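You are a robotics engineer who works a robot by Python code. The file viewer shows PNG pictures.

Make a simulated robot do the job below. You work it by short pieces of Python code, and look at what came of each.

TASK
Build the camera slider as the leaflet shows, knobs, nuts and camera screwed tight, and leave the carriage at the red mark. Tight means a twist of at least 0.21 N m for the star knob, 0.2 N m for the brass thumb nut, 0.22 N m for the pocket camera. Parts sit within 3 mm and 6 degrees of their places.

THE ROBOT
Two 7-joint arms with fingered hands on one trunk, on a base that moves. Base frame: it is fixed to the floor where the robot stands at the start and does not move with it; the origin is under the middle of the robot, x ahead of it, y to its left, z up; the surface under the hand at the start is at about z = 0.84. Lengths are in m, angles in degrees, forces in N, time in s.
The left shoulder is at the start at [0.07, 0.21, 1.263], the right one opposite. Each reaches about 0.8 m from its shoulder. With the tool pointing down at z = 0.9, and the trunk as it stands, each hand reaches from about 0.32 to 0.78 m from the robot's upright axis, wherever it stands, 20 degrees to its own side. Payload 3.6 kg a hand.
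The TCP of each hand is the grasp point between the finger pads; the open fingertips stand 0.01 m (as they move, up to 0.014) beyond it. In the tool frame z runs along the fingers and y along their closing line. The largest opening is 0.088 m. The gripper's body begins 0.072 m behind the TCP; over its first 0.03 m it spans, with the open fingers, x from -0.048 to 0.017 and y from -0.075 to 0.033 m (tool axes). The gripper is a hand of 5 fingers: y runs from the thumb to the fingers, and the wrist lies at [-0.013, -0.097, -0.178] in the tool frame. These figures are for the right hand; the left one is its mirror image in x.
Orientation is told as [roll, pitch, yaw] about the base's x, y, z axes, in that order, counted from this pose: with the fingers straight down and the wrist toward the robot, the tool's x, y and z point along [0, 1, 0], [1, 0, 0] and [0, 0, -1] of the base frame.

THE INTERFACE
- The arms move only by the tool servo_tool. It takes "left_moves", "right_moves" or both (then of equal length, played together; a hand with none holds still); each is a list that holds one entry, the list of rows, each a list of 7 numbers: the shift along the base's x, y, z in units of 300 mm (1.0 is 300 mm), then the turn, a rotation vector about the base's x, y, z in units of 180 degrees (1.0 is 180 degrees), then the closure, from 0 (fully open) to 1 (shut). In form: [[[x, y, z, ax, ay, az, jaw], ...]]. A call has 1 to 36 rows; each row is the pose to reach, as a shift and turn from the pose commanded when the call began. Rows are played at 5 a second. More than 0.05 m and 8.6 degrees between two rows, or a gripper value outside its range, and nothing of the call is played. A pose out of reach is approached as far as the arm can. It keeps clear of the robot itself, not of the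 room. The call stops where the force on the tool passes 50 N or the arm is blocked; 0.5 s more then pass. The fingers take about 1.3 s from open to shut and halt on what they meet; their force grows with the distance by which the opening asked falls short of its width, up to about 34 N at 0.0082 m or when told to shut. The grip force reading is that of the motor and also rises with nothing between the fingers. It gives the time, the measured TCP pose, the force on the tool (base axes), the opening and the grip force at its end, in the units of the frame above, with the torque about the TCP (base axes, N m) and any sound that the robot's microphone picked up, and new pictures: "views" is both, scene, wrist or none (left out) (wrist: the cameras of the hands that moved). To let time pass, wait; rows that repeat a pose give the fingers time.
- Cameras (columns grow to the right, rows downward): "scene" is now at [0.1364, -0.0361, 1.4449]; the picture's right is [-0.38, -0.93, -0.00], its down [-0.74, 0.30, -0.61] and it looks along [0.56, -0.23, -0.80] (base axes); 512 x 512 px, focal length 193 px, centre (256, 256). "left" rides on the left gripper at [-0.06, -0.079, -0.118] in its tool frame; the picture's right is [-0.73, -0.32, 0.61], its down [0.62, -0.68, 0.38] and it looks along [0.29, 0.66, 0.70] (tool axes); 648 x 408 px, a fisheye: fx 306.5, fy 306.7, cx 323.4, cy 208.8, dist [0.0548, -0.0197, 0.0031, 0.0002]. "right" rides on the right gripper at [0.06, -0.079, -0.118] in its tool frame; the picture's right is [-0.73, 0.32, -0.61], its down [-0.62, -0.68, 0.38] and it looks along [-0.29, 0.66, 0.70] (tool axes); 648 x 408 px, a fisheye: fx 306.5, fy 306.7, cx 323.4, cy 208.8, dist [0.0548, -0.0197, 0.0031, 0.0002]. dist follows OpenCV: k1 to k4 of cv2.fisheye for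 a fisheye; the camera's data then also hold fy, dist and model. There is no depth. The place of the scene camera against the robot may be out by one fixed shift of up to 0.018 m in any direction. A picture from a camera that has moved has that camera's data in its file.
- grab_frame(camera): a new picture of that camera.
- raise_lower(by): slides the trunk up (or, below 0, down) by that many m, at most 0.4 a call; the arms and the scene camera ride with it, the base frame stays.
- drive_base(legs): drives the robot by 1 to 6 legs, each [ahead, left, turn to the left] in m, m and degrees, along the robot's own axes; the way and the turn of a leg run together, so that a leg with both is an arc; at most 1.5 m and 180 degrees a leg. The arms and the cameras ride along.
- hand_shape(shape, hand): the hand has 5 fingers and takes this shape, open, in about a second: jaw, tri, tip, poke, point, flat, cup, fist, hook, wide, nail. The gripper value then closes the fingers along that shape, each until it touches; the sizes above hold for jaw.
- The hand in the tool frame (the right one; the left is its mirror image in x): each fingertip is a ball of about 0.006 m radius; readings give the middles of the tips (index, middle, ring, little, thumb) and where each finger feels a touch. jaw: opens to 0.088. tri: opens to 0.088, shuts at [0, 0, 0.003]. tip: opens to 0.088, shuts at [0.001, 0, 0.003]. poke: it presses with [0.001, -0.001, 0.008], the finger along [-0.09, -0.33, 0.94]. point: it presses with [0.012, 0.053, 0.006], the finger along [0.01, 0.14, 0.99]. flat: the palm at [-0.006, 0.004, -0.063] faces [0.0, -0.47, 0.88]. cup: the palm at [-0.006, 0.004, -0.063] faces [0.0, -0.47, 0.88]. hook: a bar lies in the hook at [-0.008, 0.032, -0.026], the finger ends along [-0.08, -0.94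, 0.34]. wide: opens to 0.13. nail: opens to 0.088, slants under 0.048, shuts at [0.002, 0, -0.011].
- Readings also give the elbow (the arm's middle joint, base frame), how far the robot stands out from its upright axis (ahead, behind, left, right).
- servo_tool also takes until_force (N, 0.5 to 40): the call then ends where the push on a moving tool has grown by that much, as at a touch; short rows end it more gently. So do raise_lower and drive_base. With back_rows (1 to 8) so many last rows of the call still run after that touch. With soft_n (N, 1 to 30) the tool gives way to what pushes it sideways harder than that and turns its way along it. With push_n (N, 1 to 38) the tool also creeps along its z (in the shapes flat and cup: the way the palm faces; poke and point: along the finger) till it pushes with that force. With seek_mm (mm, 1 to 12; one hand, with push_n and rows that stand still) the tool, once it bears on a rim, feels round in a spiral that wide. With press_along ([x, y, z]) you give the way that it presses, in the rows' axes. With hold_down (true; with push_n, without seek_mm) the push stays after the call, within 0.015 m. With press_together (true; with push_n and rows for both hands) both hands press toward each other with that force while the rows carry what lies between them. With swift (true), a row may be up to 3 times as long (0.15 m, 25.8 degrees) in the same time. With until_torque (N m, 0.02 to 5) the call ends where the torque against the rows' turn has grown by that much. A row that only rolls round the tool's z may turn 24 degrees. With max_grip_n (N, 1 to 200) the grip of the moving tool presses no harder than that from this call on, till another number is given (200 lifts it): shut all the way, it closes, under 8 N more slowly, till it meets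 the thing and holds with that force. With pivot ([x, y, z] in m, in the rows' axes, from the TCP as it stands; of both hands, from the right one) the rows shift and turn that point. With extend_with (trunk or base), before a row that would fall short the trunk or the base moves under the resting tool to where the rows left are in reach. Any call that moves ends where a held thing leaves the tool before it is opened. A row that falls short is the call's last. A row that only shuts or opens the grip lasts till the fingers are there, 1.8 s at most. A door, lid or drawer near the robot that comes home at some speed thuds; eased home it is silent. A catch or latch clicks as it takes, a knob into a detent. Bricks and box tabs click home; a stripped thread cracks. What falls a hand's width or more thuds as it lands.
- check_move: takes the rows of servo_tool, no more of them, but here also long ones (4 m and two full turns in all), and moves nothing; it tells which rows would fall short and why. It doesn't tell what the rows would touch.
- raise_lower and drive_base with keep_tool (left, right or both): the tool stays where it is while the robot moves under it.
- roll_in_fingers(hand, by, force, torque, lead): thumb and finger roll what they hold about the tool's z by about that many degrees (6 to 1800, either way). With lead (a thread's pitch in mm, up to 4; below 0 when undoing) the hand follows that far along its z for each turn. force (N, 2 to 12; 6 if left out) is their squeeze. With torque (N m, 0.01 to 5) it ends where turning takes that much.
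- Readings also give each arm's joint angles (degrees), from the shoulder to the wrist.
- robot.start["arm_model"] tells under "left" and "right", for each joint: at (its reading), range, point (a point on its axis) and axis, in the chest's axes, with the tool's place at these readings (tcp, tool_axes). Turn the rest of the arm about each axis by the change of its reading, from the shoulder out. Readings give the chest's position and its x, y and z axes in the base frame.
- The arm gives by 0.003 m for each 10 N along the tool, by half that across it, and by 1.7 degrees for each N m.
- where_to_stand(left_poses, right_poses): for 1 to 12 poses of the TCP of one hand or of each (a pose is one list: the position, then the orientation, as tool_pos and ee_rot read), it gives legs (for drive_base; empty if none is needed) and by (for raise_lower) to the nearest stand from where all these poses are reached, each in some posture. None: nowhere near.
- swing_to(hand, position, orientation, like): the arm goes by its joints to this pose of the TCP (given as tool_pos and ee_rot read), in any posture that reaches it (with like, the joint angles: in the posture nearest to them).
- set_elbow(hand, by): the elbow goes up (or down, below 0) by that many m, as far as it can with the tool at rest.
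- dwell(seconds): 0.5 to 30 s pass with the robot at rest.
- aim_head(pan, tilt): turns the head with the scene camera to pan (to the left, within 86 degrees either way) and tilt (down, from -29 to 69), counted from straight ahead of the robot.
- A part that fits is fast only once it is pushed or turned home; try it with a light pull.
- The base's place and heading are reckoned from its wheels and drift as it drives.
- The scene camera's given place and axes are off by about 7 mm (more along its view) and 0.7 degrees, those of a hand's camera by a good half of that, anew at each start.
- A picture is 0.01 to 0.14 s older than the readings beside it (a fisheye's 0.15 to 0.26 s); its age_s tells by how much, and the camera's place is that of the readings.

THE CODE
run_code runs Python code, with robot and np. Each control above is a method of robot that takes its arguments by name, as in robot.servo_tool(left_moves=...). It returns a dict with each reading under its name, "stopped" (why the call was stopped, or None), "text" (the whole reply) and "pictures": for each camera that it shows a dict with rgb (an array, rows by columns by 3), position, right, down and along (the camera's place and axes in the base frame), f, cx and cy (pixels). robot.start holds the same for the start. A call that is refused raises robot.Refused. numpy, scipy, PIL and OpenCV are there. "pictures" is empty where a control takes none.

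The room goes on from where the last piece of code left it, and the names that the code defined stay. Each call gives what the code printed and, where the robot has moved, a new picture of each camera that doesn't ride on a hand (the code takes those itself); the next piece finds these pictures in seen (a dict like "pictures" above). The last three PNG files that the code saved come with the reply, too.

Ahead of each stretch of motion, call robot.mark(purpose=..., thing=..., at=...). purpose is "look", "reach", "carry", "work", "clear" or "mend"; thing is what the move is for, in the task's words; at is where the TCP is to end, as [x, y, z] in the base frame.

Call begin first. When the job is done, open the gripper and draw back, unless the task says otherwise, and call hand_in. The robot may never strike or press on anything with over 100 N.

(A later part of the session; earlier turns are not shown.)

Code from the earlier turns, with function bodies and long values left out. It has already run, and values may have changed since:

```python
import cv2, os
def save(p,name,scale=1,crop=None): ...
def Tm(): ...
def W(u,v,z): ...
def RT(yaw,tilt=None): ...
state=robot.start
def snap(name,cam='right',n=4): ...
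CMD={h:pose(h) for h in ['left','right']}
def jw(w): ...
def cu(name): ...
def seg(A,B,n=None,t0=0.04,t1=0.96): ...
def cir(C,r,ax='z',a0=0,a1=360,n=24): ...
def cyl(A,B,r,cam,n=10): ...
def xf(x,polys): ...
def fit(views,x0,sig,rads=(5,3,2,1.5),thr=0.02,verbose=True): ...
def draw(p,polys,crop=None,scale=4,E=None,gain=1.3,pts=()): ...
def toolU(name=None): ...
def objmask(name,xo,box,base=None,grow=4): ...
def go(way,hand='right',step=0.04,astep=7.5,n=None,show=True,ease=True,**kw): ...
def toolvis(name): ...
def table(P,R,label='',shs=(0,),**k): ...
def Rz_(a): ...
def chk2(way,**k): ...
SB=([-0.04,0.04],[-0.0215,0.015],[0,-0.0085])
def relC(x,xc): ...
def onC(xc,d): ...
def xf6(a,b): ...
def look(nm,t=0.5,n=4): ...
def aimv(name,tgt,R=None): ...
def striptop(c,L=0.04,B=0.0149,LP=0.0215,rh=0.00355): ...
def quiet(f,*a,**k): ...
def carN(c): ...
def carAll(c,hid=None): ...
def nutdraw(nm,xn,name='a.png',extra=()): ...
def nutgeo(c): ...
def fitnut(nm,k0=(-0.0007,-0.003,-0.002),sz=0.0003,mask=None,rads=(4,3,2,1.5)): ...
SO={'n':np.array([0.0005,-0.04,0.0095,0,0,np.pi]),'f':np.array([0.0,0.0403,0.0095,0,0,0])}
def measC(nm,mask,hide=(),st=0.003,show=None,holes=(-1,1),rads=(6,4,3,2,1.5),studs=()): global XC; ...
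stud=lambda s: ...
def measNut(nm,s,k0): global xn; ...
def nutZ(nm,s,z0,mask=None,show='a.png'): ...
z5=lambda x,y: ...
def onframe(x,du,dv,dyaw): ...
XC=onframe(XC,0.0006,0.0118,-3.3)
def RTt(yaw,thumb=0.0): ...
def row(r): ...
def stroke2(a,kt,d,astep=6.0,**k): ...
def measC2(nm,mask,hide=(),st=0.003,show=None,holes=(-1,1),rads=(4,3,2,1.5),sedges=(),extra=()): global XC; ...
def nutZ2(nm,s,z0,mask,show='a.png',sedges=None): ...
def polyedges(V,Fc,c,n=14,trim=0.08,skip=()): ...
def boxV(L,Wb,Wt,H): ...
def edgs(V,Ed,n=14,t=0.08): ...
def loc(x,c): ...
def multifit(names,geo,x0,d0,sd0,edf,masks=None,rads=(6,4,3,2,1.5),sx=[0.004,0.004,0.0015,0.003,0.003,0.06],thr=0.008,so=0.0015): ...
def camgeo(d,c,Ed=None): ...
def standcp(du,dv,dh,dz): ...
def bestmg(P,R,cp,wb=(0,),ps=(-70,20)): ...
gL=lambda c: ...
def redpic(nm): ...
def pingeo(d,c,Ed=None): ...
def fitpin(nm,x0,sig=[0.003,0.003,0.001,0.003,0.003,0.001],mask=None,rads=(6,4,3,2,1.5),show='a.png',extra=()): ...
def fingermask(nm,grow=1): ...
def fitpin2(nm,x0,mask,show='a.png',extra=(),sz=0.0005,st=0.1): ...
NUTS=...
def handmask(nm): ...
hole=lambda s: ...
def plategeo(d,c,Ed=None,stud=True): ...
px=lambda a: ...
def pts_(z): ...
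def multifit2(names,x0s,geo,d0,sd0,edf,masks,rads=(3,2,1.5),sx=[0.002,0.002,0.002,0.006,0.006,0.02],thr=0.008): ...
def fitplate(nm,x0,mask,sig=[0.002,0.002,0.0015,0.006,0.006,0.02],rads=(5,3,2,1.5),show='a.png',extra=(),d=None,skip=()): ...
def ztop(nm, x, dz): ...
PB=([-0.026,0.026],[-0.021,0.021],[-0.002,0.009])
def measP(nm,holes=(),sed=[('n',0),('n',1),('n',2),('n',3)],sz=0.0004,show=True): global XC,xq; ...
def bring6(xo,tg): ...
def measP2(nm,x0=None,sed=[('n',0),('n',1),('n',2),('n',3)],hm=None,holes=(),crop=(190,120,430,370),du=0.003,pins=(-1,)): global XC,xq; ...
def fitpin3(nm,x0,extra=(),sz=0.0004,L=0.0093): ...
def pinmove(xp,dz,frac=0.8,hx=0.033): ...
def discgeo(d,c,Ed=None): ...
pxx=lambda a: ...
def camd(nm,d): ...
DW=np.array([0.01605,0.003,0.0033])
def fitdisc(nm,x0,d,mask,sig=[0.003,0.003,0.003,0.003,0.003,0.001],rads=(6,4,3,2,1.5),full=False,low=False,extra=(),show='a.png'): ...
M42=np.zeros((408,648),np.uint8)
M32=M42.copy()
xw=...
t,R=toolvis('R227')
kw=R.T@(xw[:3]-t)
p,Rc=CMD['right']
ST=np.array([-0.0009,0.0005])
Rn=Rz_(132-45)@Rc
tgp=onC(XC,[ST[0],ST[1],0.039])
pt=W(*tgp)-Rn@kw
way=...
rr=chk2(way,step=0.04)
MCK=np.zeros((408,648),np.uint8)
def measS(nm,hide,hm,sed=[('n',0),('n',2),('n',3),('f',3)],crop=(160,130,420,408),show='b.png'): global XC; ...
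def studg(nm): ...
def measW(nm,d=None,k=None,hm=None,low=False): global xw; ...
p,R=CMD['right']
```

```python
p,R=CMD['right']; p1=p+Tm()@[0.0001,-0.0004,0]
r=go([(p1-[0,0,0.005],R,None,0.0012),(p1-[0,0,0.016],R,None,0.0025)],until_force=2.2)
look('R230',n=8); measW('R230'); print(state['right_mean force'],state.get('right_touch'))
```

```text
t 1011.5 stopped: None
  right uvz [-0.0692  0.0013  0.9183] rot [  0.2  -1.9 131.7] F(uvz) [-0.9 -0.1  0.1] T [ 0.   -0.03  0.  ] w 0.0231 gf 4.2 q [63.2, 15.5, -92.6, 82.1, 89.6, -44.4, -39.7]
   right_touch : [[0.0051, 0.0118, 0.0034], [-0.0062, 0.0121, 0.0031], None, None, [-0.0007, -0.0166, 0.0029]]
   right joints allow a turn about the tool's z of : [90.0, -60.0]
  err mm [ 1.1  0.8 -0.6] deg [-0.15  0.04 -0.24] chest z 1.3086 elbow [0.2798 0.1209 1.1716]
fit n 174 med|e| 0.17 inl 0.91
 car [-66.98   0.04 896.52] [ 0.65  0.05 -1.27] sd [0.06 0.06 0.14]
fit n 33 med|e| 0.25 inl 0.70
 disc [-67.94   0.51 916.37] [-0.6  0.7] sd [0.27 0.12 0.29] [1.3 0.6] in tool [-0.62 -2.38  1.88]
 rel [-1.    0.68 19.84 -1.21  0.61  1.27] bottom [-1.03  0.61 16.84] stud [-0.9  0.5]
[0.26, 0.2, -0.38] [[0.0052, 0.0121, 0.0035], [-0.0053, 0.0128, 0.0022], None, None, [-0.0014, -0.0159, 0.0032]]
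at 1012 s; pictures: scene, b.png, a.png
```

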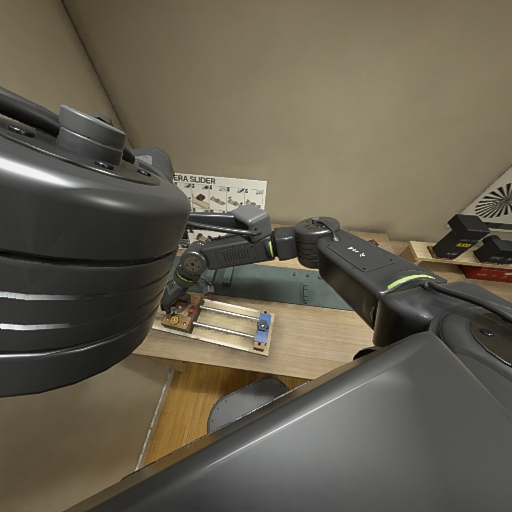

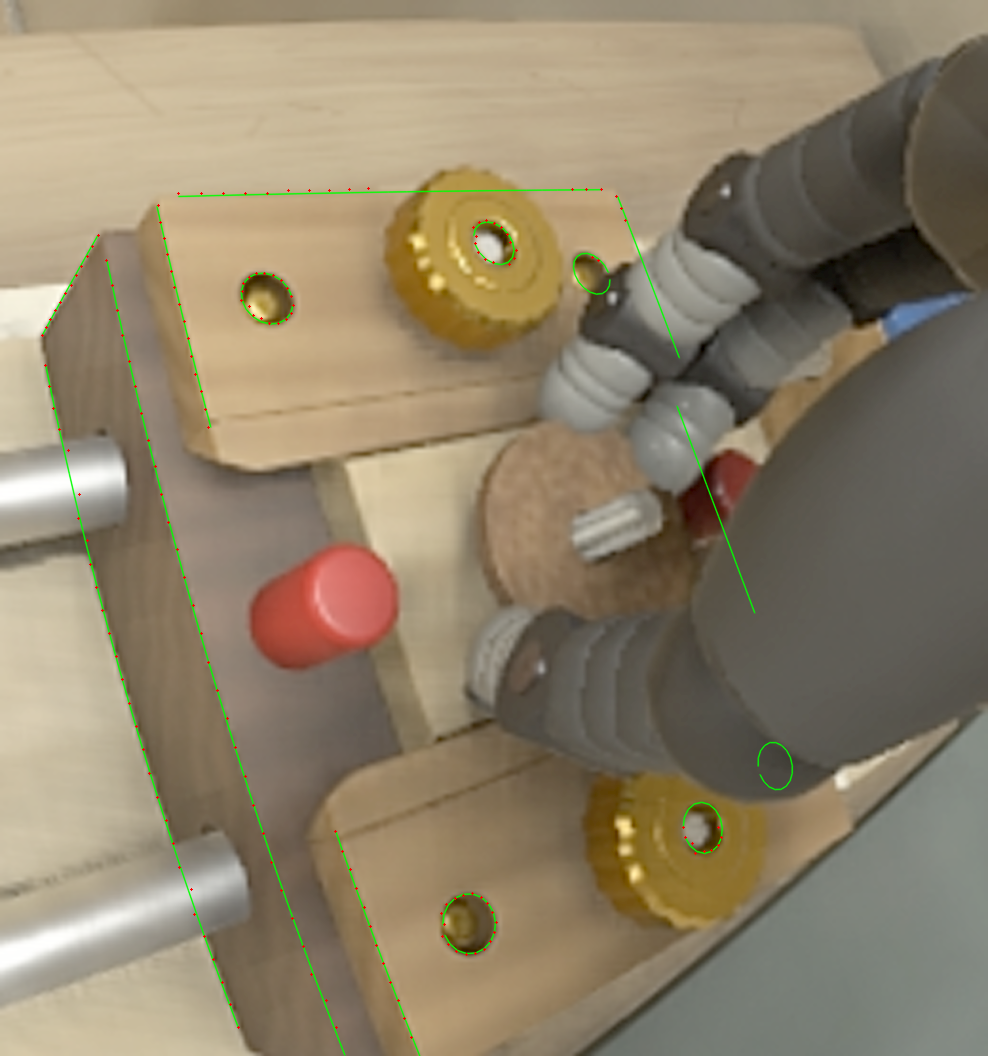

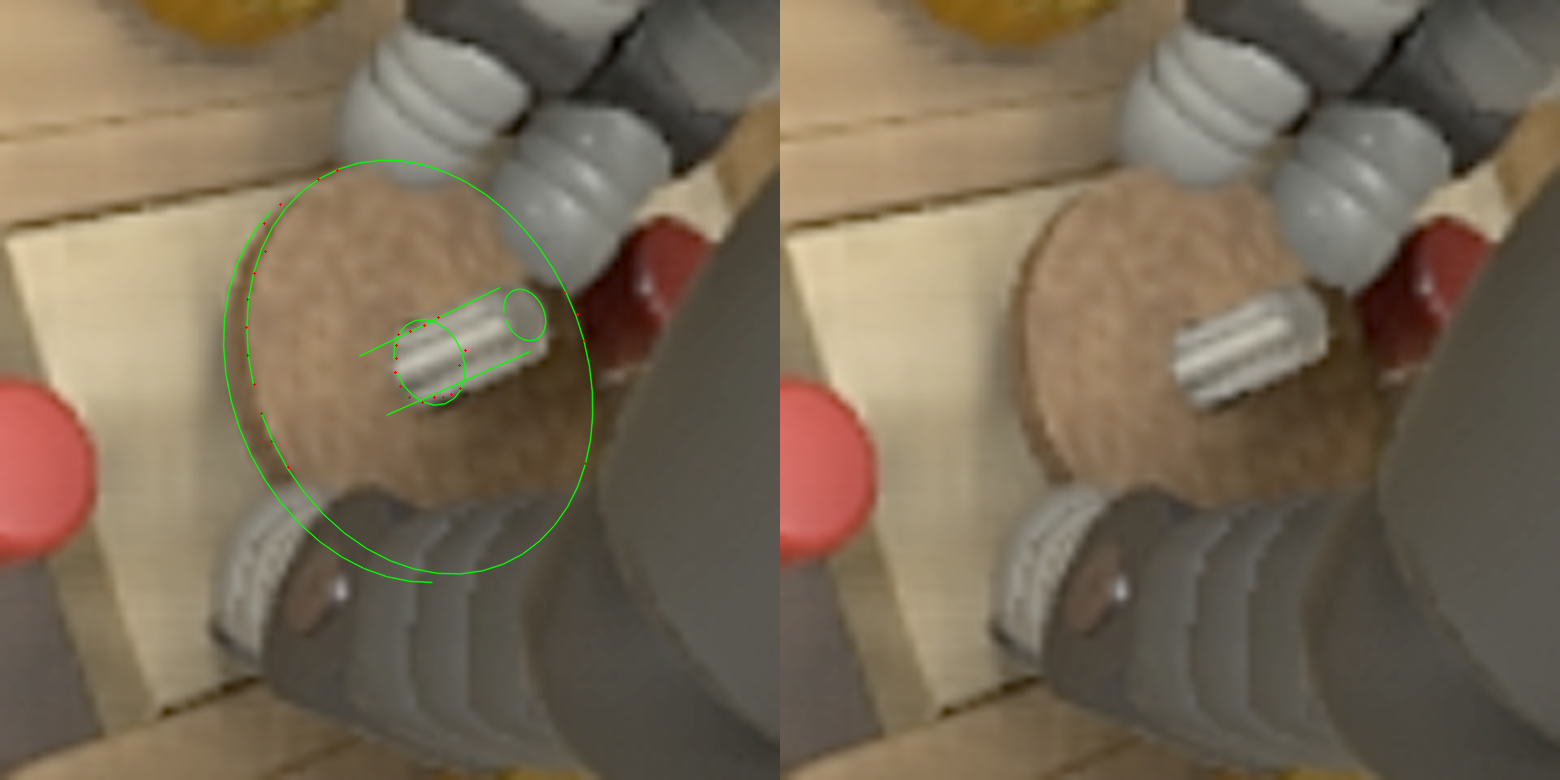

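```python
p,R=CMD['right']
robot.mark(purpose='clear',thing='cork washer',at=[float(x) for x in p+[0,0,0.035]])
r=go([(p,R,jw(0.0335)),(p+[0,0,0.01],R,None,0.008),(p+Tm()@[0.003,0.003,0.035],Rz_(-6)@R,jw(0.042),0.015)],max_grip_n=200,show=False)
look('R231',n=8)
measS('R231',[(xf6(XC,np.r_[ST,0.0142,0,0,0]),([-0.016,0.016],[-0.016,0.016],[0,-0.003]))],M42)
x=fitdisc('R231',xf6(XC,np.r_[ST,0.0142,0,0,0]),DW,M42,sig=[0.0006,0.0006,0.003,0.05,0.05,0.001],extra=studg('R231')); print(relC(x,XC))
for y in (-40,-20,0,20): table(W(0.486,0.44,0.852),RT(y),'yaw %d'%y)
```

```text
fit n 198 med|e| 0.13 inl 0.95
 car [-68.73   0.78 896.83] [ 0.53 -0.05 -1.09] sd [0.07 0.06 0.17]
fit n 44 med|e| 0.18 inl 0.80
 disc [-69.18   1.47 910.04] [-0.9  4. ] sd [0.48 0.1  0.8 ] [1.2 0.9] in tool [-0.62 -0.41 44.43]
[-0.4516  0.8022 13.2096 -1.5069  4.0478 -0.0187]
yaw -40
   sh0 N psi -130..45 best 20 mg 37 [  61.   58. -105.   51.   54.  -44.  100.] [0.5  0.14 1.21]
   sh0 N psi 125..130 best 130 mg 7 [  76.   20.  140.   51. -130.  -11.   24.] [0.33 0.16 1.22]
   sh0 F psi -130..-95 best -125 mg 22 [  36.   15.   53.   51.  142.   52. -148.] [0.37 0.08 1.08]
   sh0 F psi -35..45 best 20 mg 37 [  61.   58. -105.   51. -126.   44.  -80.] [0.5  0.14 1.21]
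   sh0 F psi 125..130 best 130 mg 7 [  76.   20.  140.   51.   50.   11. -156.] [0.33 0.16 1.22]
yaw -20
   sh0 N psi -130..45 best 15 mg 49 [ 55.  64. -97.  55.  49. -32.  84.] [0.53 0.13 1.21]
   sh0 N psi 125..130 best 130 mg 8 [ 76.  21. 139.  55. -59. -17. -63.] [0.34 0.16 1.22]
   sh0 F psi -50..45 best 20 mg 35 [  60.   63. -105.   55. -129.   30.  -93.] [0.52 0.13 1.22]
   sh0 F psi 125..130 best 130 mg 8 [ 76.  21. 139.  55. 121.  17. 117.] [0.34 0.16 1.22]
yaw 0
   sh0 N psi -130..45 best -15 mg 51 [ 25.  61. -44.  53.  55. -29.  33.] [0.55 0.09 1.17]
   sh0 N psi 125..130 best 130 mg 9 [ 74.  25. 138.  53. -52. -32. -86.] [0.36 0.16 1.22]
   sh0 F psi -55..45 best 20 mg 42 [  58.   65. -105.   53. -112.   15. -127.] [0.53 0.12 1.22]
   sh0 F psi 125..130 best 130 mg 9 [ 74.  25. 138.  53. 128.  32.  94.] [0.36 0.16 1.22]
yaw 20
   sh0 N psi -130..25 best -50 mg 41 [ 19.  49.  -6.  43.  67. -39. -27.] [0.52 0.08 1.13]
   sh0 N psi 45..45 best 45 mg 7 [  70.   59. -140.   43. -154.  -15.  -79.] [0.51 0.14 1.23]
   sh0 N psi 125..130 best 130 mg 8 [ 70.  31. 139.  43. -58. -44. -96.] [0.4  0.16 1.2 ]
   sh0 F psi -120..45 best 25 mg 37 [  58.   63. -110.   43.  -21.   15.  130.] [0.53 0.13 1.22]
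   sh0 F psi 125..130 best 130 mg 8 [ 70.  31. 139.  43. 122.  44.  84.] [0.4  0.16 1.2 ]
at 1015 s; pictures: scene, b.png, a.png
```

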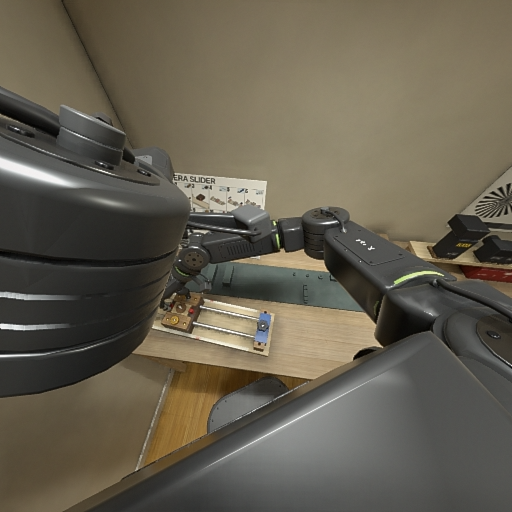

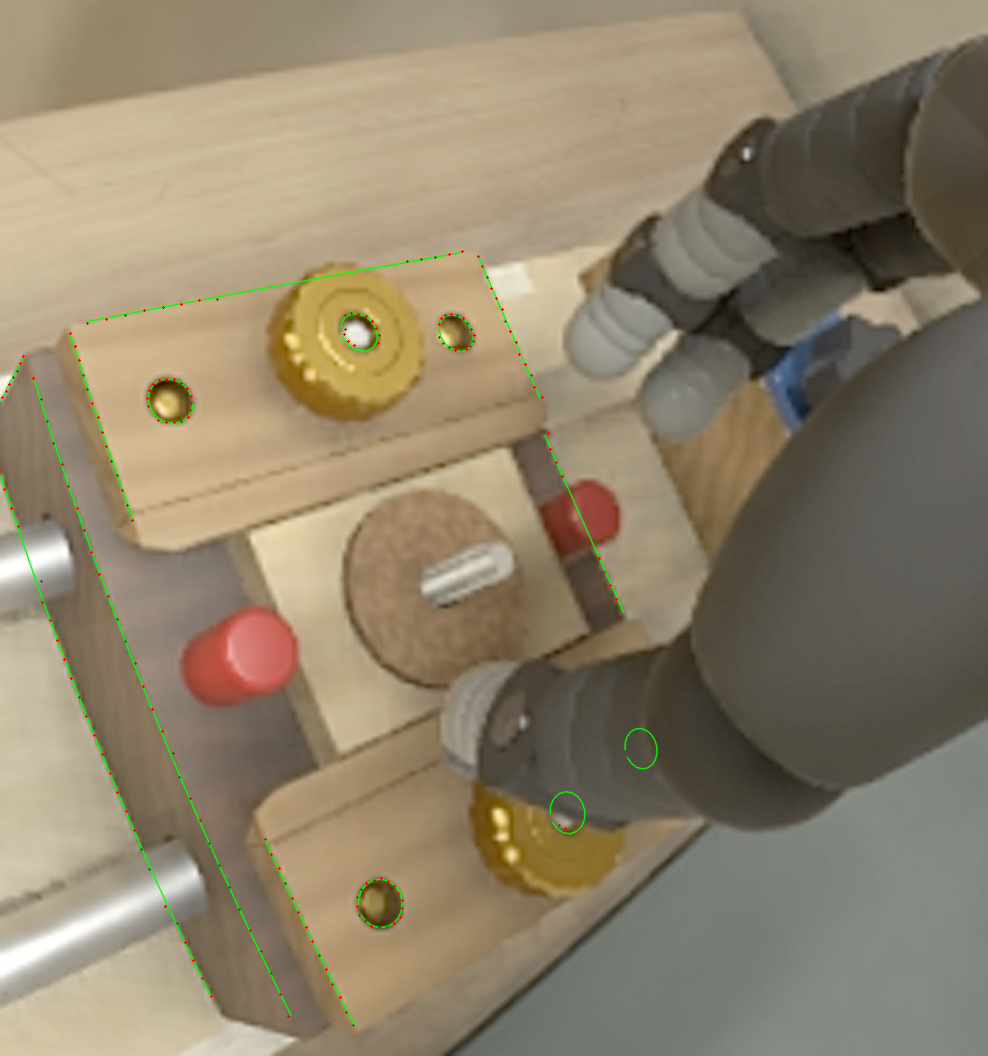

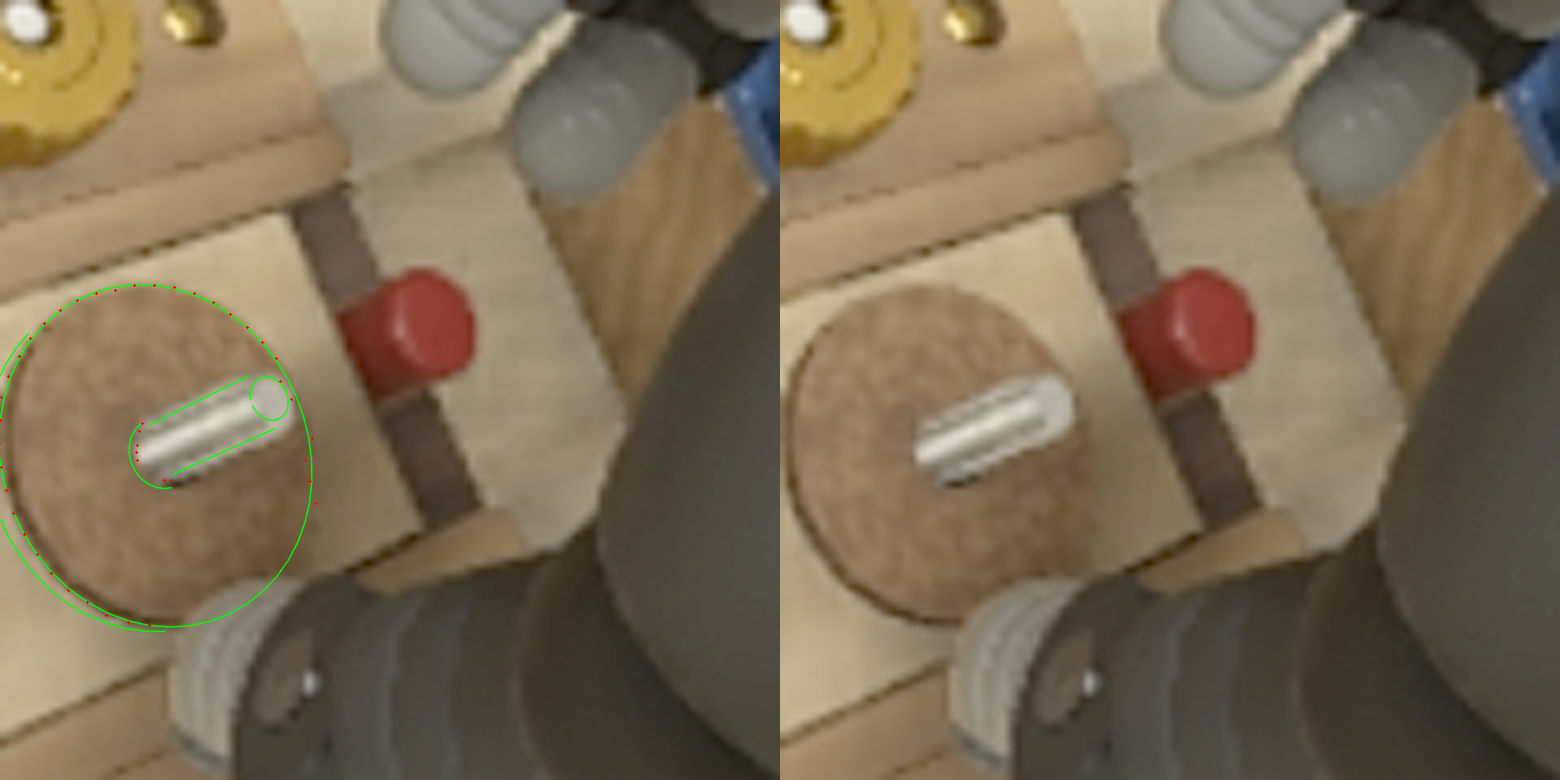

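```python
XS,DSP,im=multifit(['R102','R91','R92','R96','R101','R90'],discgeo,np.r_[0.486,0.44,0.8555,0,0,0],np.array([0.015,0.013,0.0033]),[0.001,0.002,0.0004],lambda d,c:None,sx=[0.003,0.003,0.002,0.005,0.005,0.001],rads=(5,3,2,1.5)); save(im,'b.png')
Rg=RTt(20,1.5); hov=W(XS[0]-0.001,XS[1]+0.004,0.885)
robot.mark(purpose='reach',thing='grey spacer',at=[float(x) for x in hov-[0,0,0.033]])
way=[(W(0.02,0.04,0.98),RTt(108,1.5),jw(0.044)),(W(0.25,0.22,0.975),RTt(58,1.5),None),(hov+Tm()@[-0.04,-0.035,0.04],RTt(24,1.5),None),(hov,Rg,jw(0.042),0.025)]
rr=chk2(way,step=0.045)
if 'every row is in reach' in rr['text']:
    r=go(way,step=0.045); look('R232',n=6); xs=fitdisc('R232',XS+np.r_[-0.001,0.002,0,0,0,0],DSP,M42,low=True,full=True,rads=(8,6,4,3,2,1.5))
```

```text
fit n 451 med|e| 0.11 inl 0.97
pose [485.5 443.  853.4] [-0.  0.  0.] dims [14.82 11.61  3.  ] sd [0.11 0.11 0.11]
20 every row is in reach
t 1020.9 stopped: None
  right uvz [0.4843 0.4485 0.8851] rot [-0.1 -1.4 19.8] F(uvz) [-0.1  0.   0.1] T [ 0.01  0.04 -0.03] w 0.0442 gf 0.0 q [45.0, 68.6, -78.0, 50.9, 111.3, -19.0, -18.5]
   right joints allow a turn about the tool's z of : [0.0, 0.0]
  err mm [-0.2  1.4  0.1] deg [-0.06 -0.13 -0.21] chest z 1.312 elbow [0.5564 0.1065 1.2166]
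fit n 79 med|e| 0.20 inl 0.91
 disc [484.02 445.8  854.29] [-0.  0.] sd [0.09 0.28 0.47] [0.2 0.2] in tool [ 2.4  -3.34 31.17]
at 1021 s; pictures: scene, b.png, a.png
```

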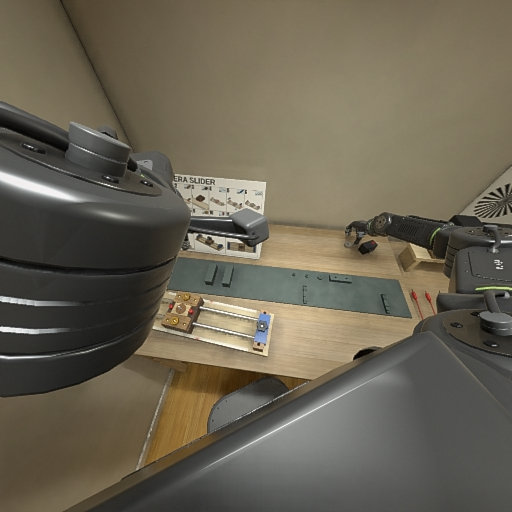

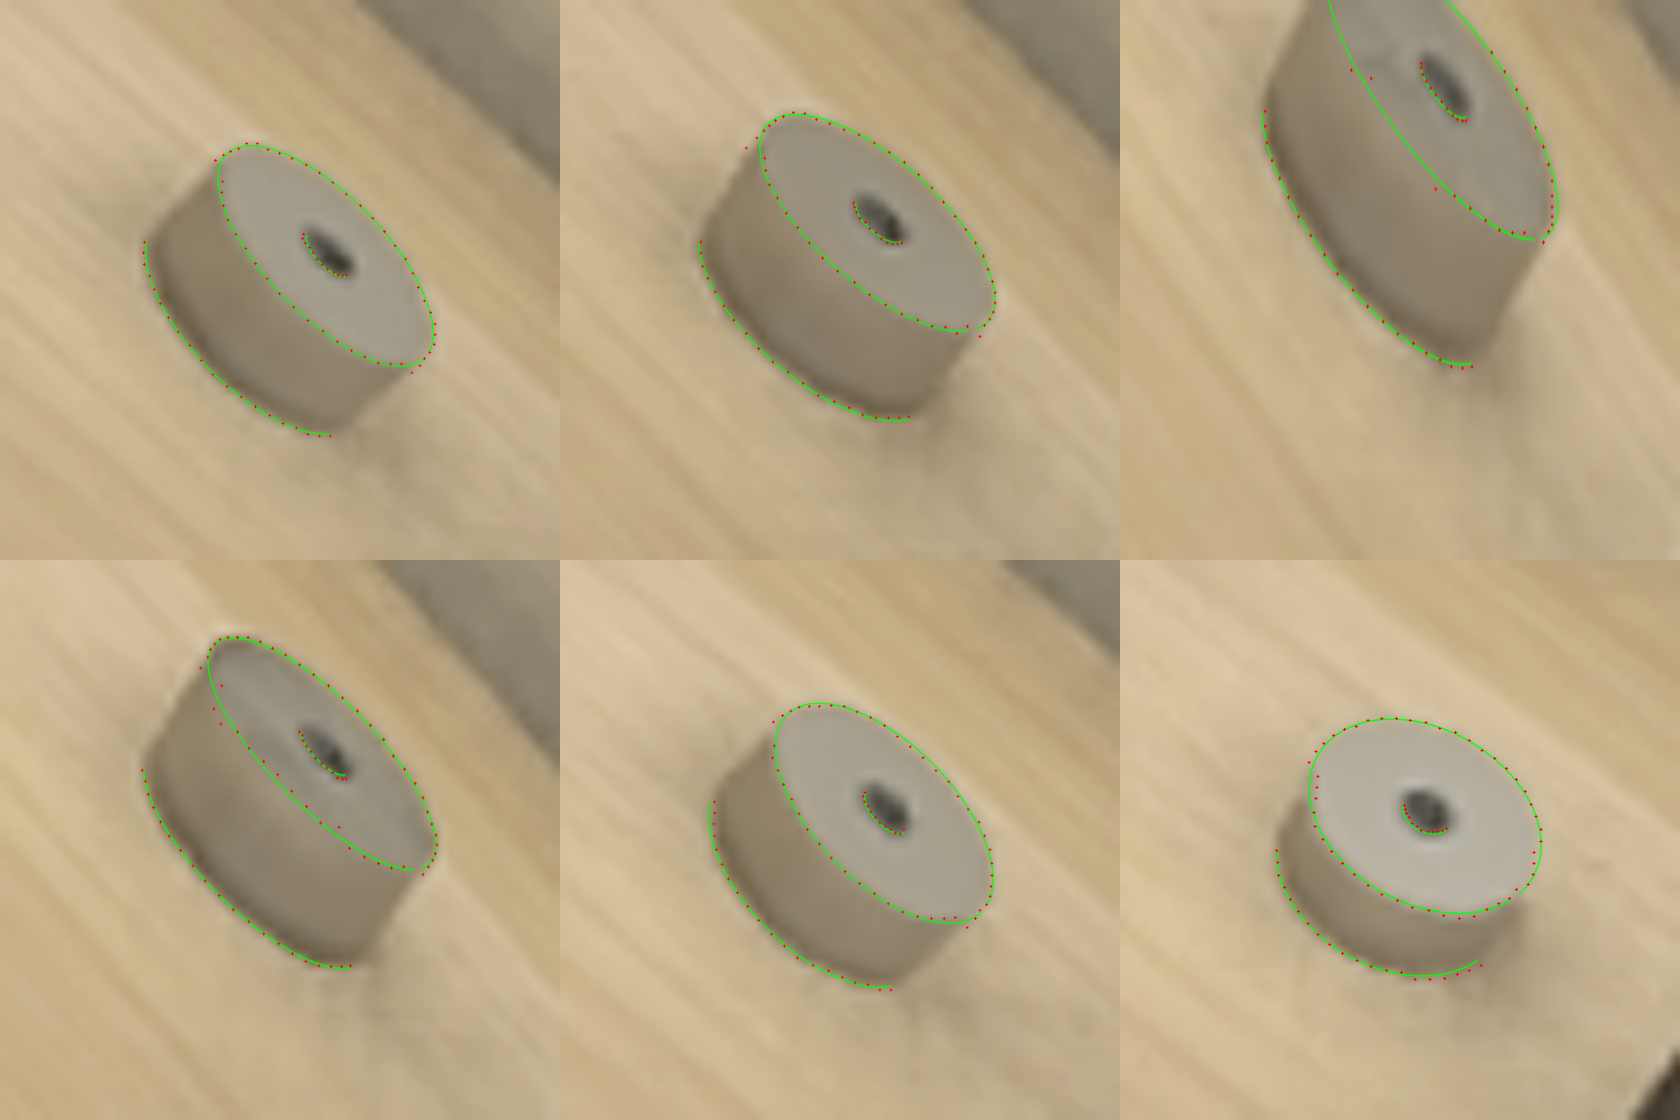

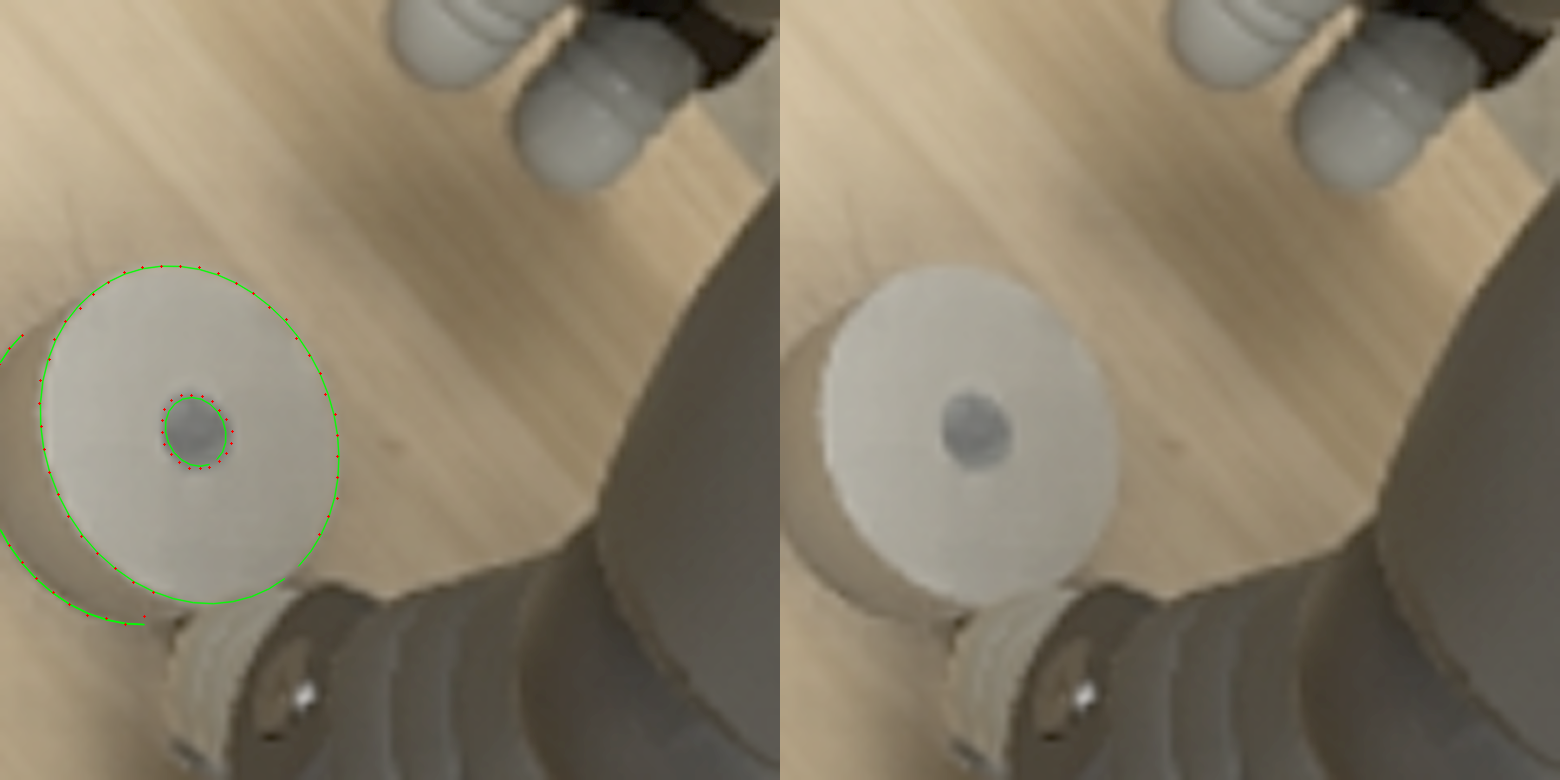

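```python
DSP=np.array([0.0149,0.0118,0.0033])
xs=fitdisc('R232',xs,DSP,M42,low=True,full=True,show=None)
t,R=toolvis('R232'); ks=np.array([-0.0003,-0.0024,-0.0008]); pc,Rc=aimv('R232',xs[:3]-R@ks)
r=go([(pc+[0,0,0.014],Rc,None,0.015),(pc+[0,0,0.0005],Rc,jw(0.038),0.007)],show=False)
look('R233',n=6); xs=fitdisc('R233',xs,DSP,M42,low=True,full=True); print(state['right_mean force'],state.get('right_touch'),toolU()[0],state['right_joint angles'])
```

```text
fit n 79 med|e| 0.15 inl 0.99
 disc [484.2  446.42 853.34] [ 0. -0.] sd [0.09 0.27 0.45] [0.2 0.2] in tool [ 2.03 -2.84 32.13]
fit n 79 med|e| 0.11 inl 0.97
 disc [485.31 447.02 851.87] [ 0.1 -0. ] sd [0.08 0.24 0.31] [0.2 0.2] in tool [-0.44 -1.   -0.64]
[-0.25, -0.04, 0.23] None [0.4823 0.4472 0.8528] [39.8, 62.6, -71.7, 42.6, 117.2, -19.0, -28.7]
at 1023 s; pictures: scene, a.png
```

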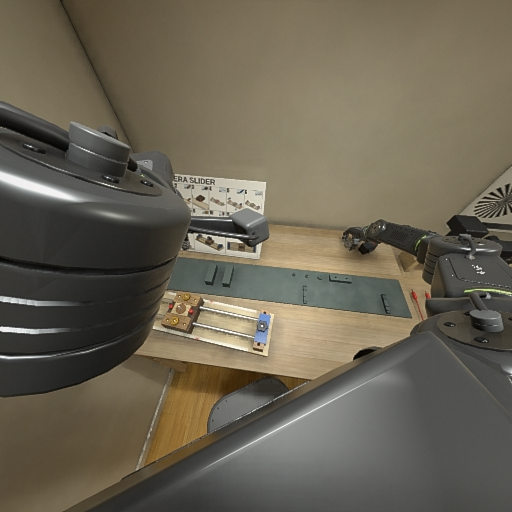

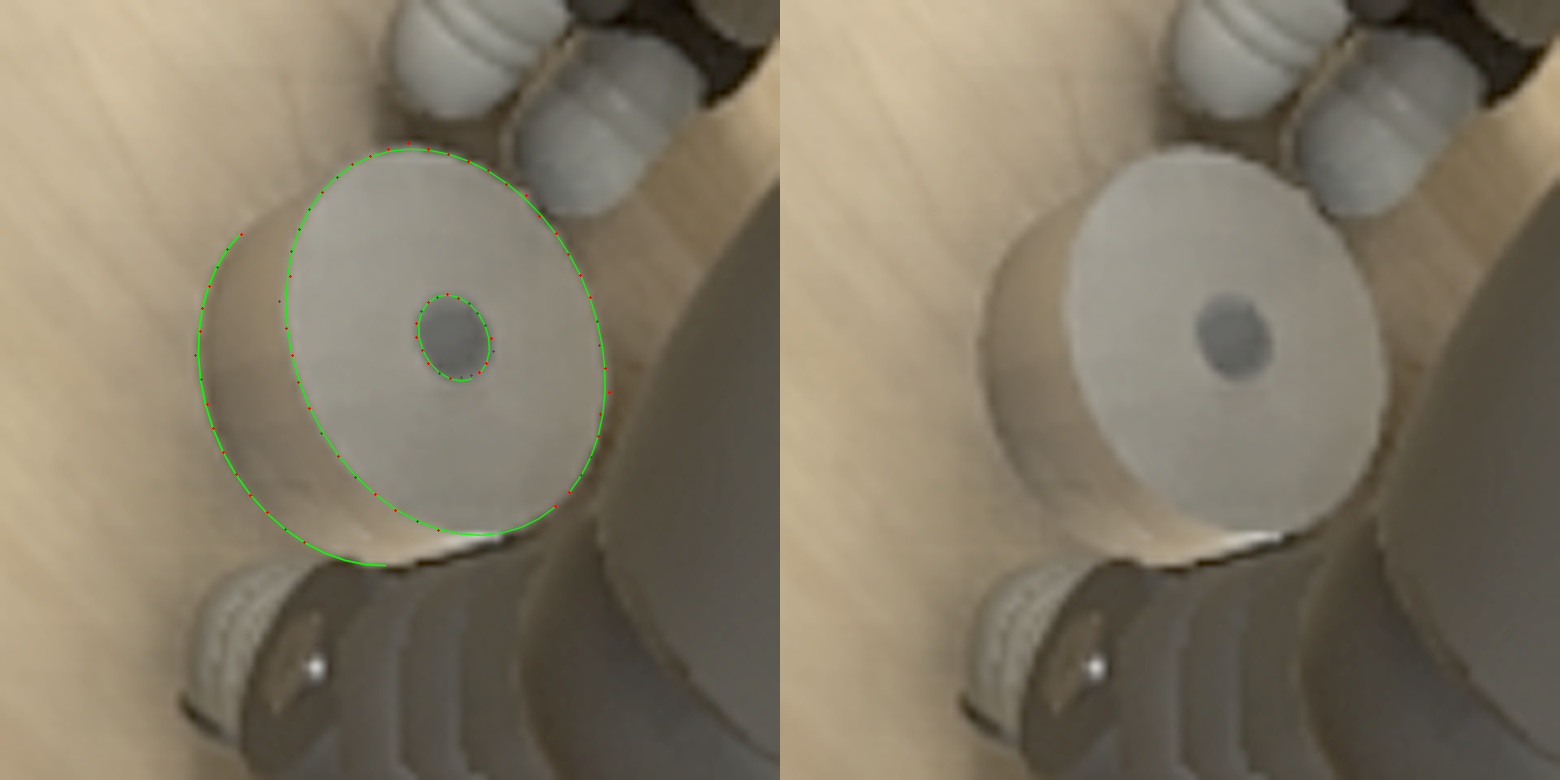

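```python
p,R=CMD['right']; p1=p+R@np.array([0,0.001,0.0005])
r=go([(p1,R,None),(p1,R,1.0)],max_grip_n=5,show=False,ease=False); print(r['right_grip_width'],r['right_finger_force'],r.get('right_touch'),r['right_ft_force'])
assert r['right_finger_force']>2.5 and r['right_grip_width']>0.018
snap('R234',n=6); t,R=toolvis('R234'); xs=fitdisc('R234',np.r_[t+R@np.array([-0.0004,-0.0024,-0.001]),0,0,0],DSP,MCK,low=True,full=True,sig=[0.002,0.002,0.001,0.02,0.02,0.001],rads=(4,3,2,1.5),show='c.png'); ks=R.T@(xs[:3]-t)
p,Rc=CMD['right']
Rn=Rz_(130-20)@Rc; tgp=onC(XC,[ST[0],ST[1],0.0313+0.0118+0.004]); pt=W(*tgp)-Rn@ks
robot.mark(purpose='carry',thing='grey spacer',at=[float(x) for x in pt-[0,0,0.021]])
way=[(p+[0,0,0.012],Rc,None,0.008),(p+Tm()@[-0.03,-0.03,0.07],Rz_(6)@Rc,None,0.03),(W(0.2,0.18,0.975),Rz_(55)@Rc,None),(pt+Tm()@[0.025,0.012,0.022],Rz_(-4)@Rn,None),(pt,Rn,None,0.012)]
rr=chk2(way,step=0.045)
if 'every row is in reach' in rr['text']:
    r=go(way,step=0.045); look('R235',n=8); measW('R235',DSP,ks,MCK,low=True)
```

```text
0.0218 2.8 [[0.004, 0.0125, 0.003], [-0.0063, 0.0145, 0.0029], None, None, [-0.0007, -0.0131, 0.0035]] [0.0, 0.3, 0.5]
fit n 44 med|e| 0.14 inl 0.95
 disc [485.94 446.14 852.57] [ 0.3 -0.4] sd [0.12 0.42 0.54] [0.7 0.7] in tool [-1.99 -2.05 -0.82]
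23 every row is in reach
t 1031.1 stopped: None
  right uvz [-0.0698 -0.0032  0.9435] rot [  0.2  -1.5 129.7] F(uvz) [-0.9  0.6 -0.1] T [-0.02 -0.01  0.04] w 0.0204 gf 5.0 q [66.3, 16.6, -93.6, 86.7, 87.3, -44.3, -32.1]
   right_touch : [[0.0039, 0.0117, 0.002], [-0.0069, 0.014, 0.0037], None, None, [-0.001, -0.0137, 0.0026]]
   right joints allow a turn about the tool's z of : [80.0, -70.0]
  err mm [ 0.1 -1.6  0.3] deg [-0.15 -0.13 -0.31] chest z 1.3097 elbow [0.2777 0.1307 1.1869]
fit n 194 med|e| 0.15 inl 0.94
 car [-67.92   1.35 898.14] [ 0.62  0.   -1.13] sd [0.07 0.05 0.16]
fit n 43 med|e| 0.13 inl 0.95
 disc [-69.42  -0.14 945.42] [-0.9  0.4] sd [0.23 0.08 0.27] [1.2 0.8] in tool [-2.4  -2.1  -0.84]
 rel [-1.48 -1.   47.3  -1.49  0.34  1.13] bottom [-1.54 -1.31 35.5 ] stud [-0.9  0.5]
at 1032 s; pictures: scene, c.png, b.png, a.png
```

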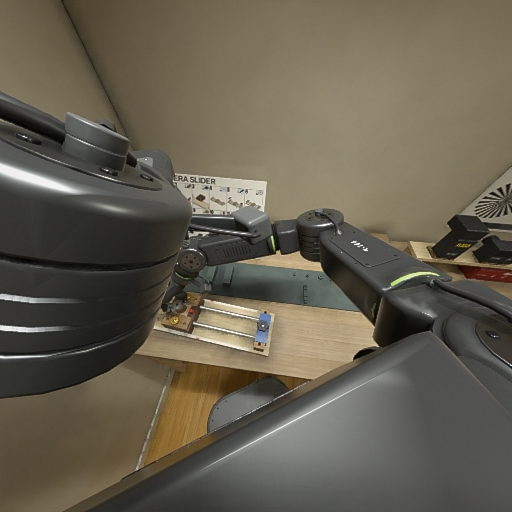

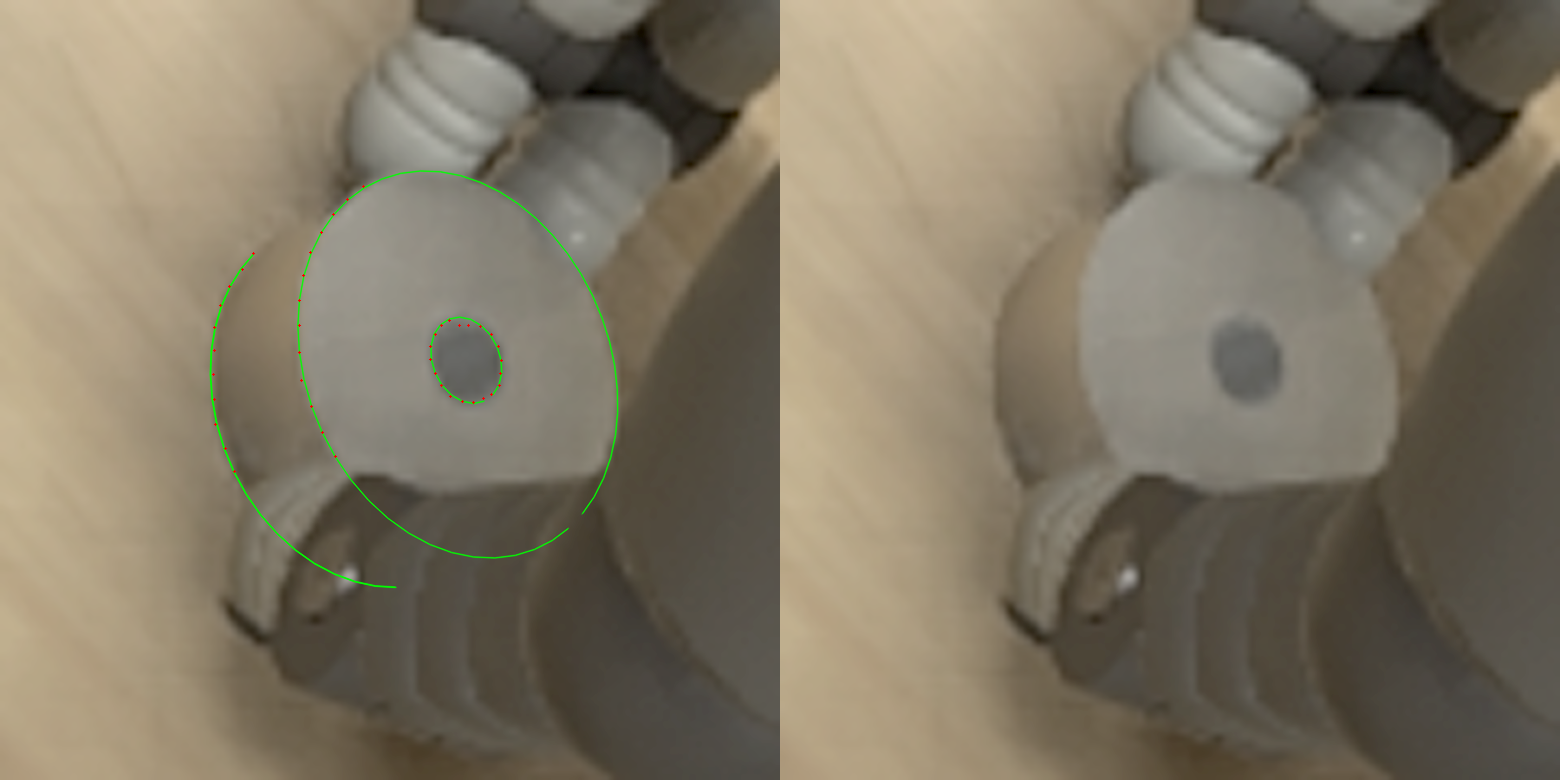

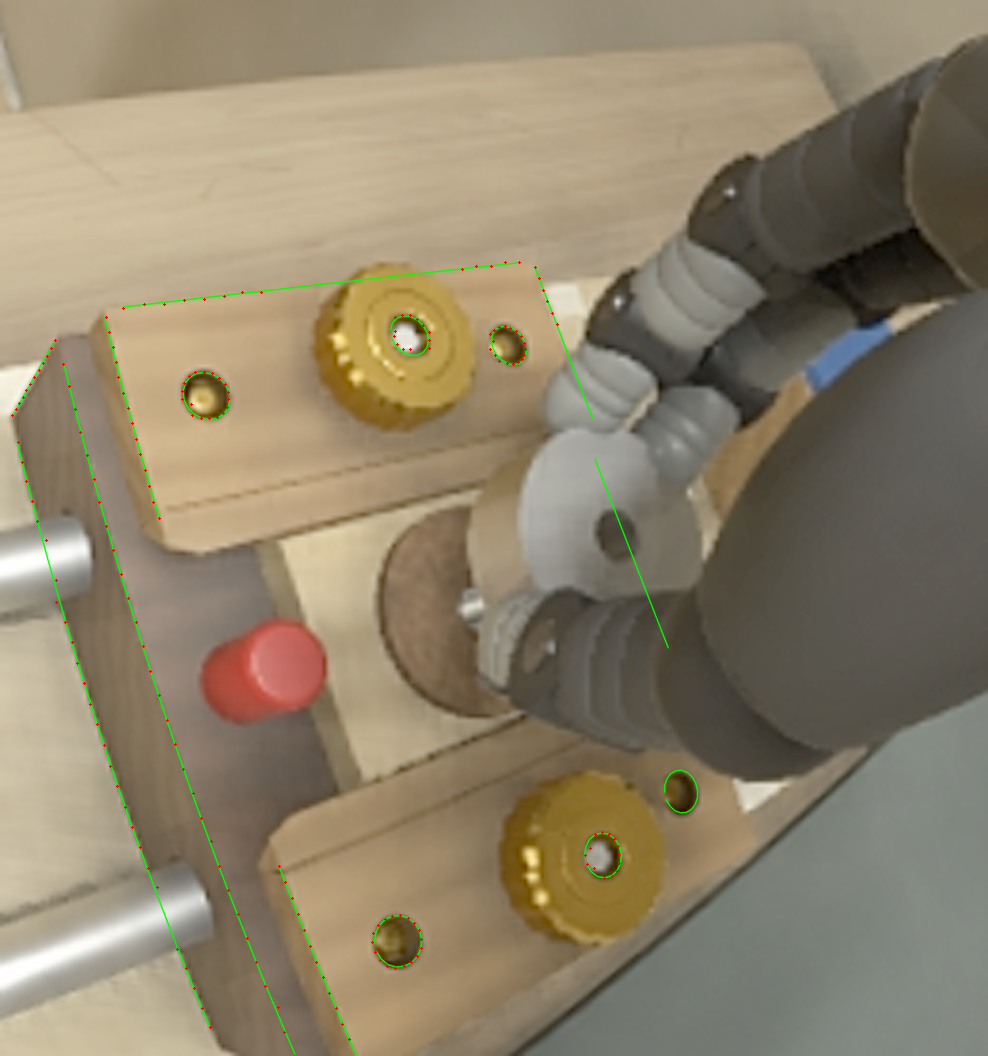

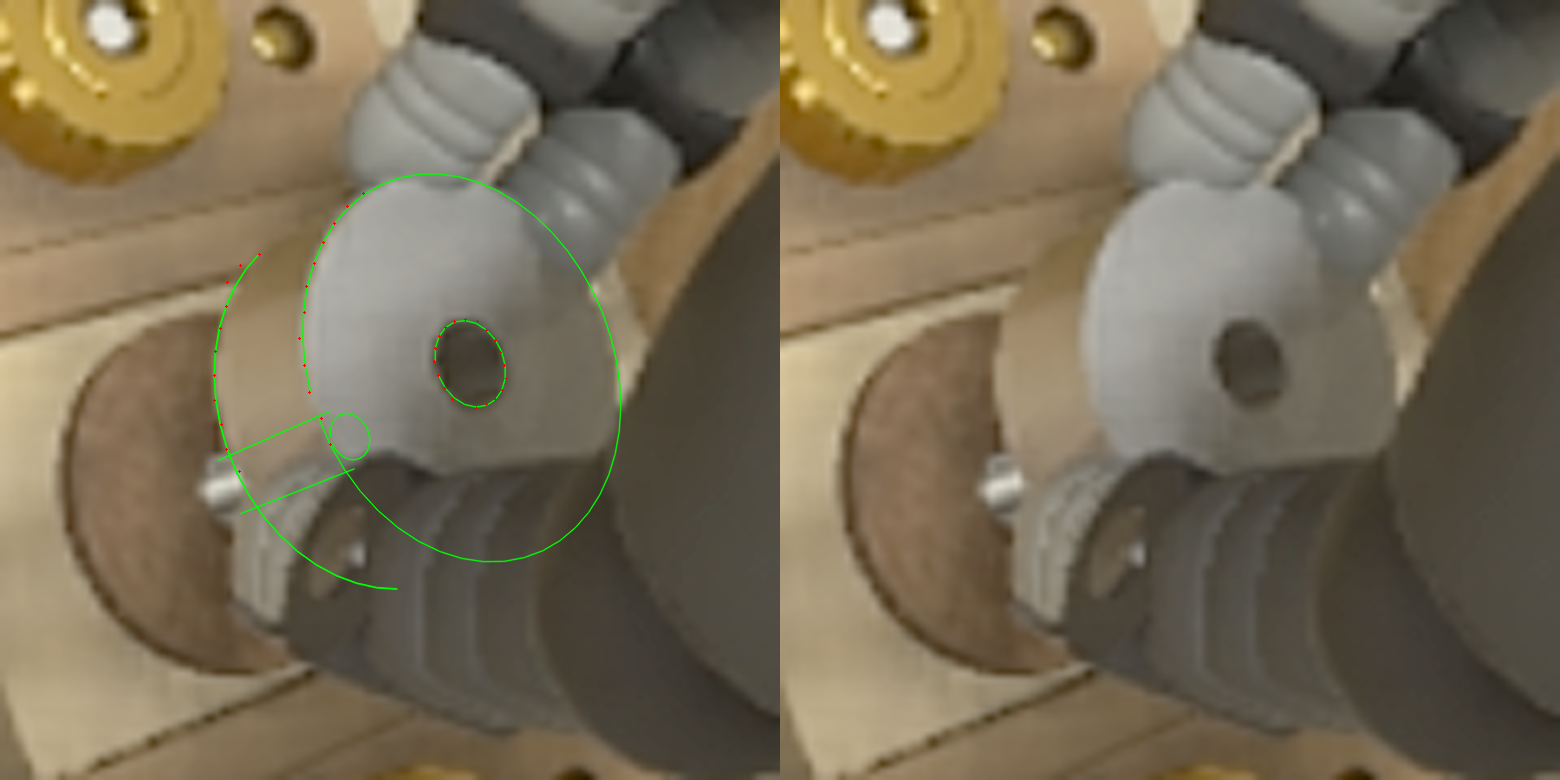

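```python
p,R=CMD['right']; ks=np.array([-0.0024,-0.0021,-0.0008])
r=go([(p+Tm()@[0.0006,0.0016,-0.0026],R,None)],show=False)
look('R236',n=8); measW('R236',DSP,ks,MCK,low=True)
```

```text
fit n 191 med|e| 0.18 inl 0.90
 car [-67.97   1.27 897.87] [ 0.72  0.04 -1.18] sd [0.07 0.06 0.16]
fit n 44 med|e| 0.13 inl 0.98
 disc [-68.74   1.99 942.33] [-0.1  0.5] sd [0.23 0.08 0.27] [1.1 0.7] in tool [-2.45 -2.13 -0.81]
 rel [-0.82  1.26 44.44 -0.78  0.46  1.18] bottom [-0.92  1.1  32.65] stud [-0.9  0.5]
at 1033 s; pictures: scene, b.png, a.png
```

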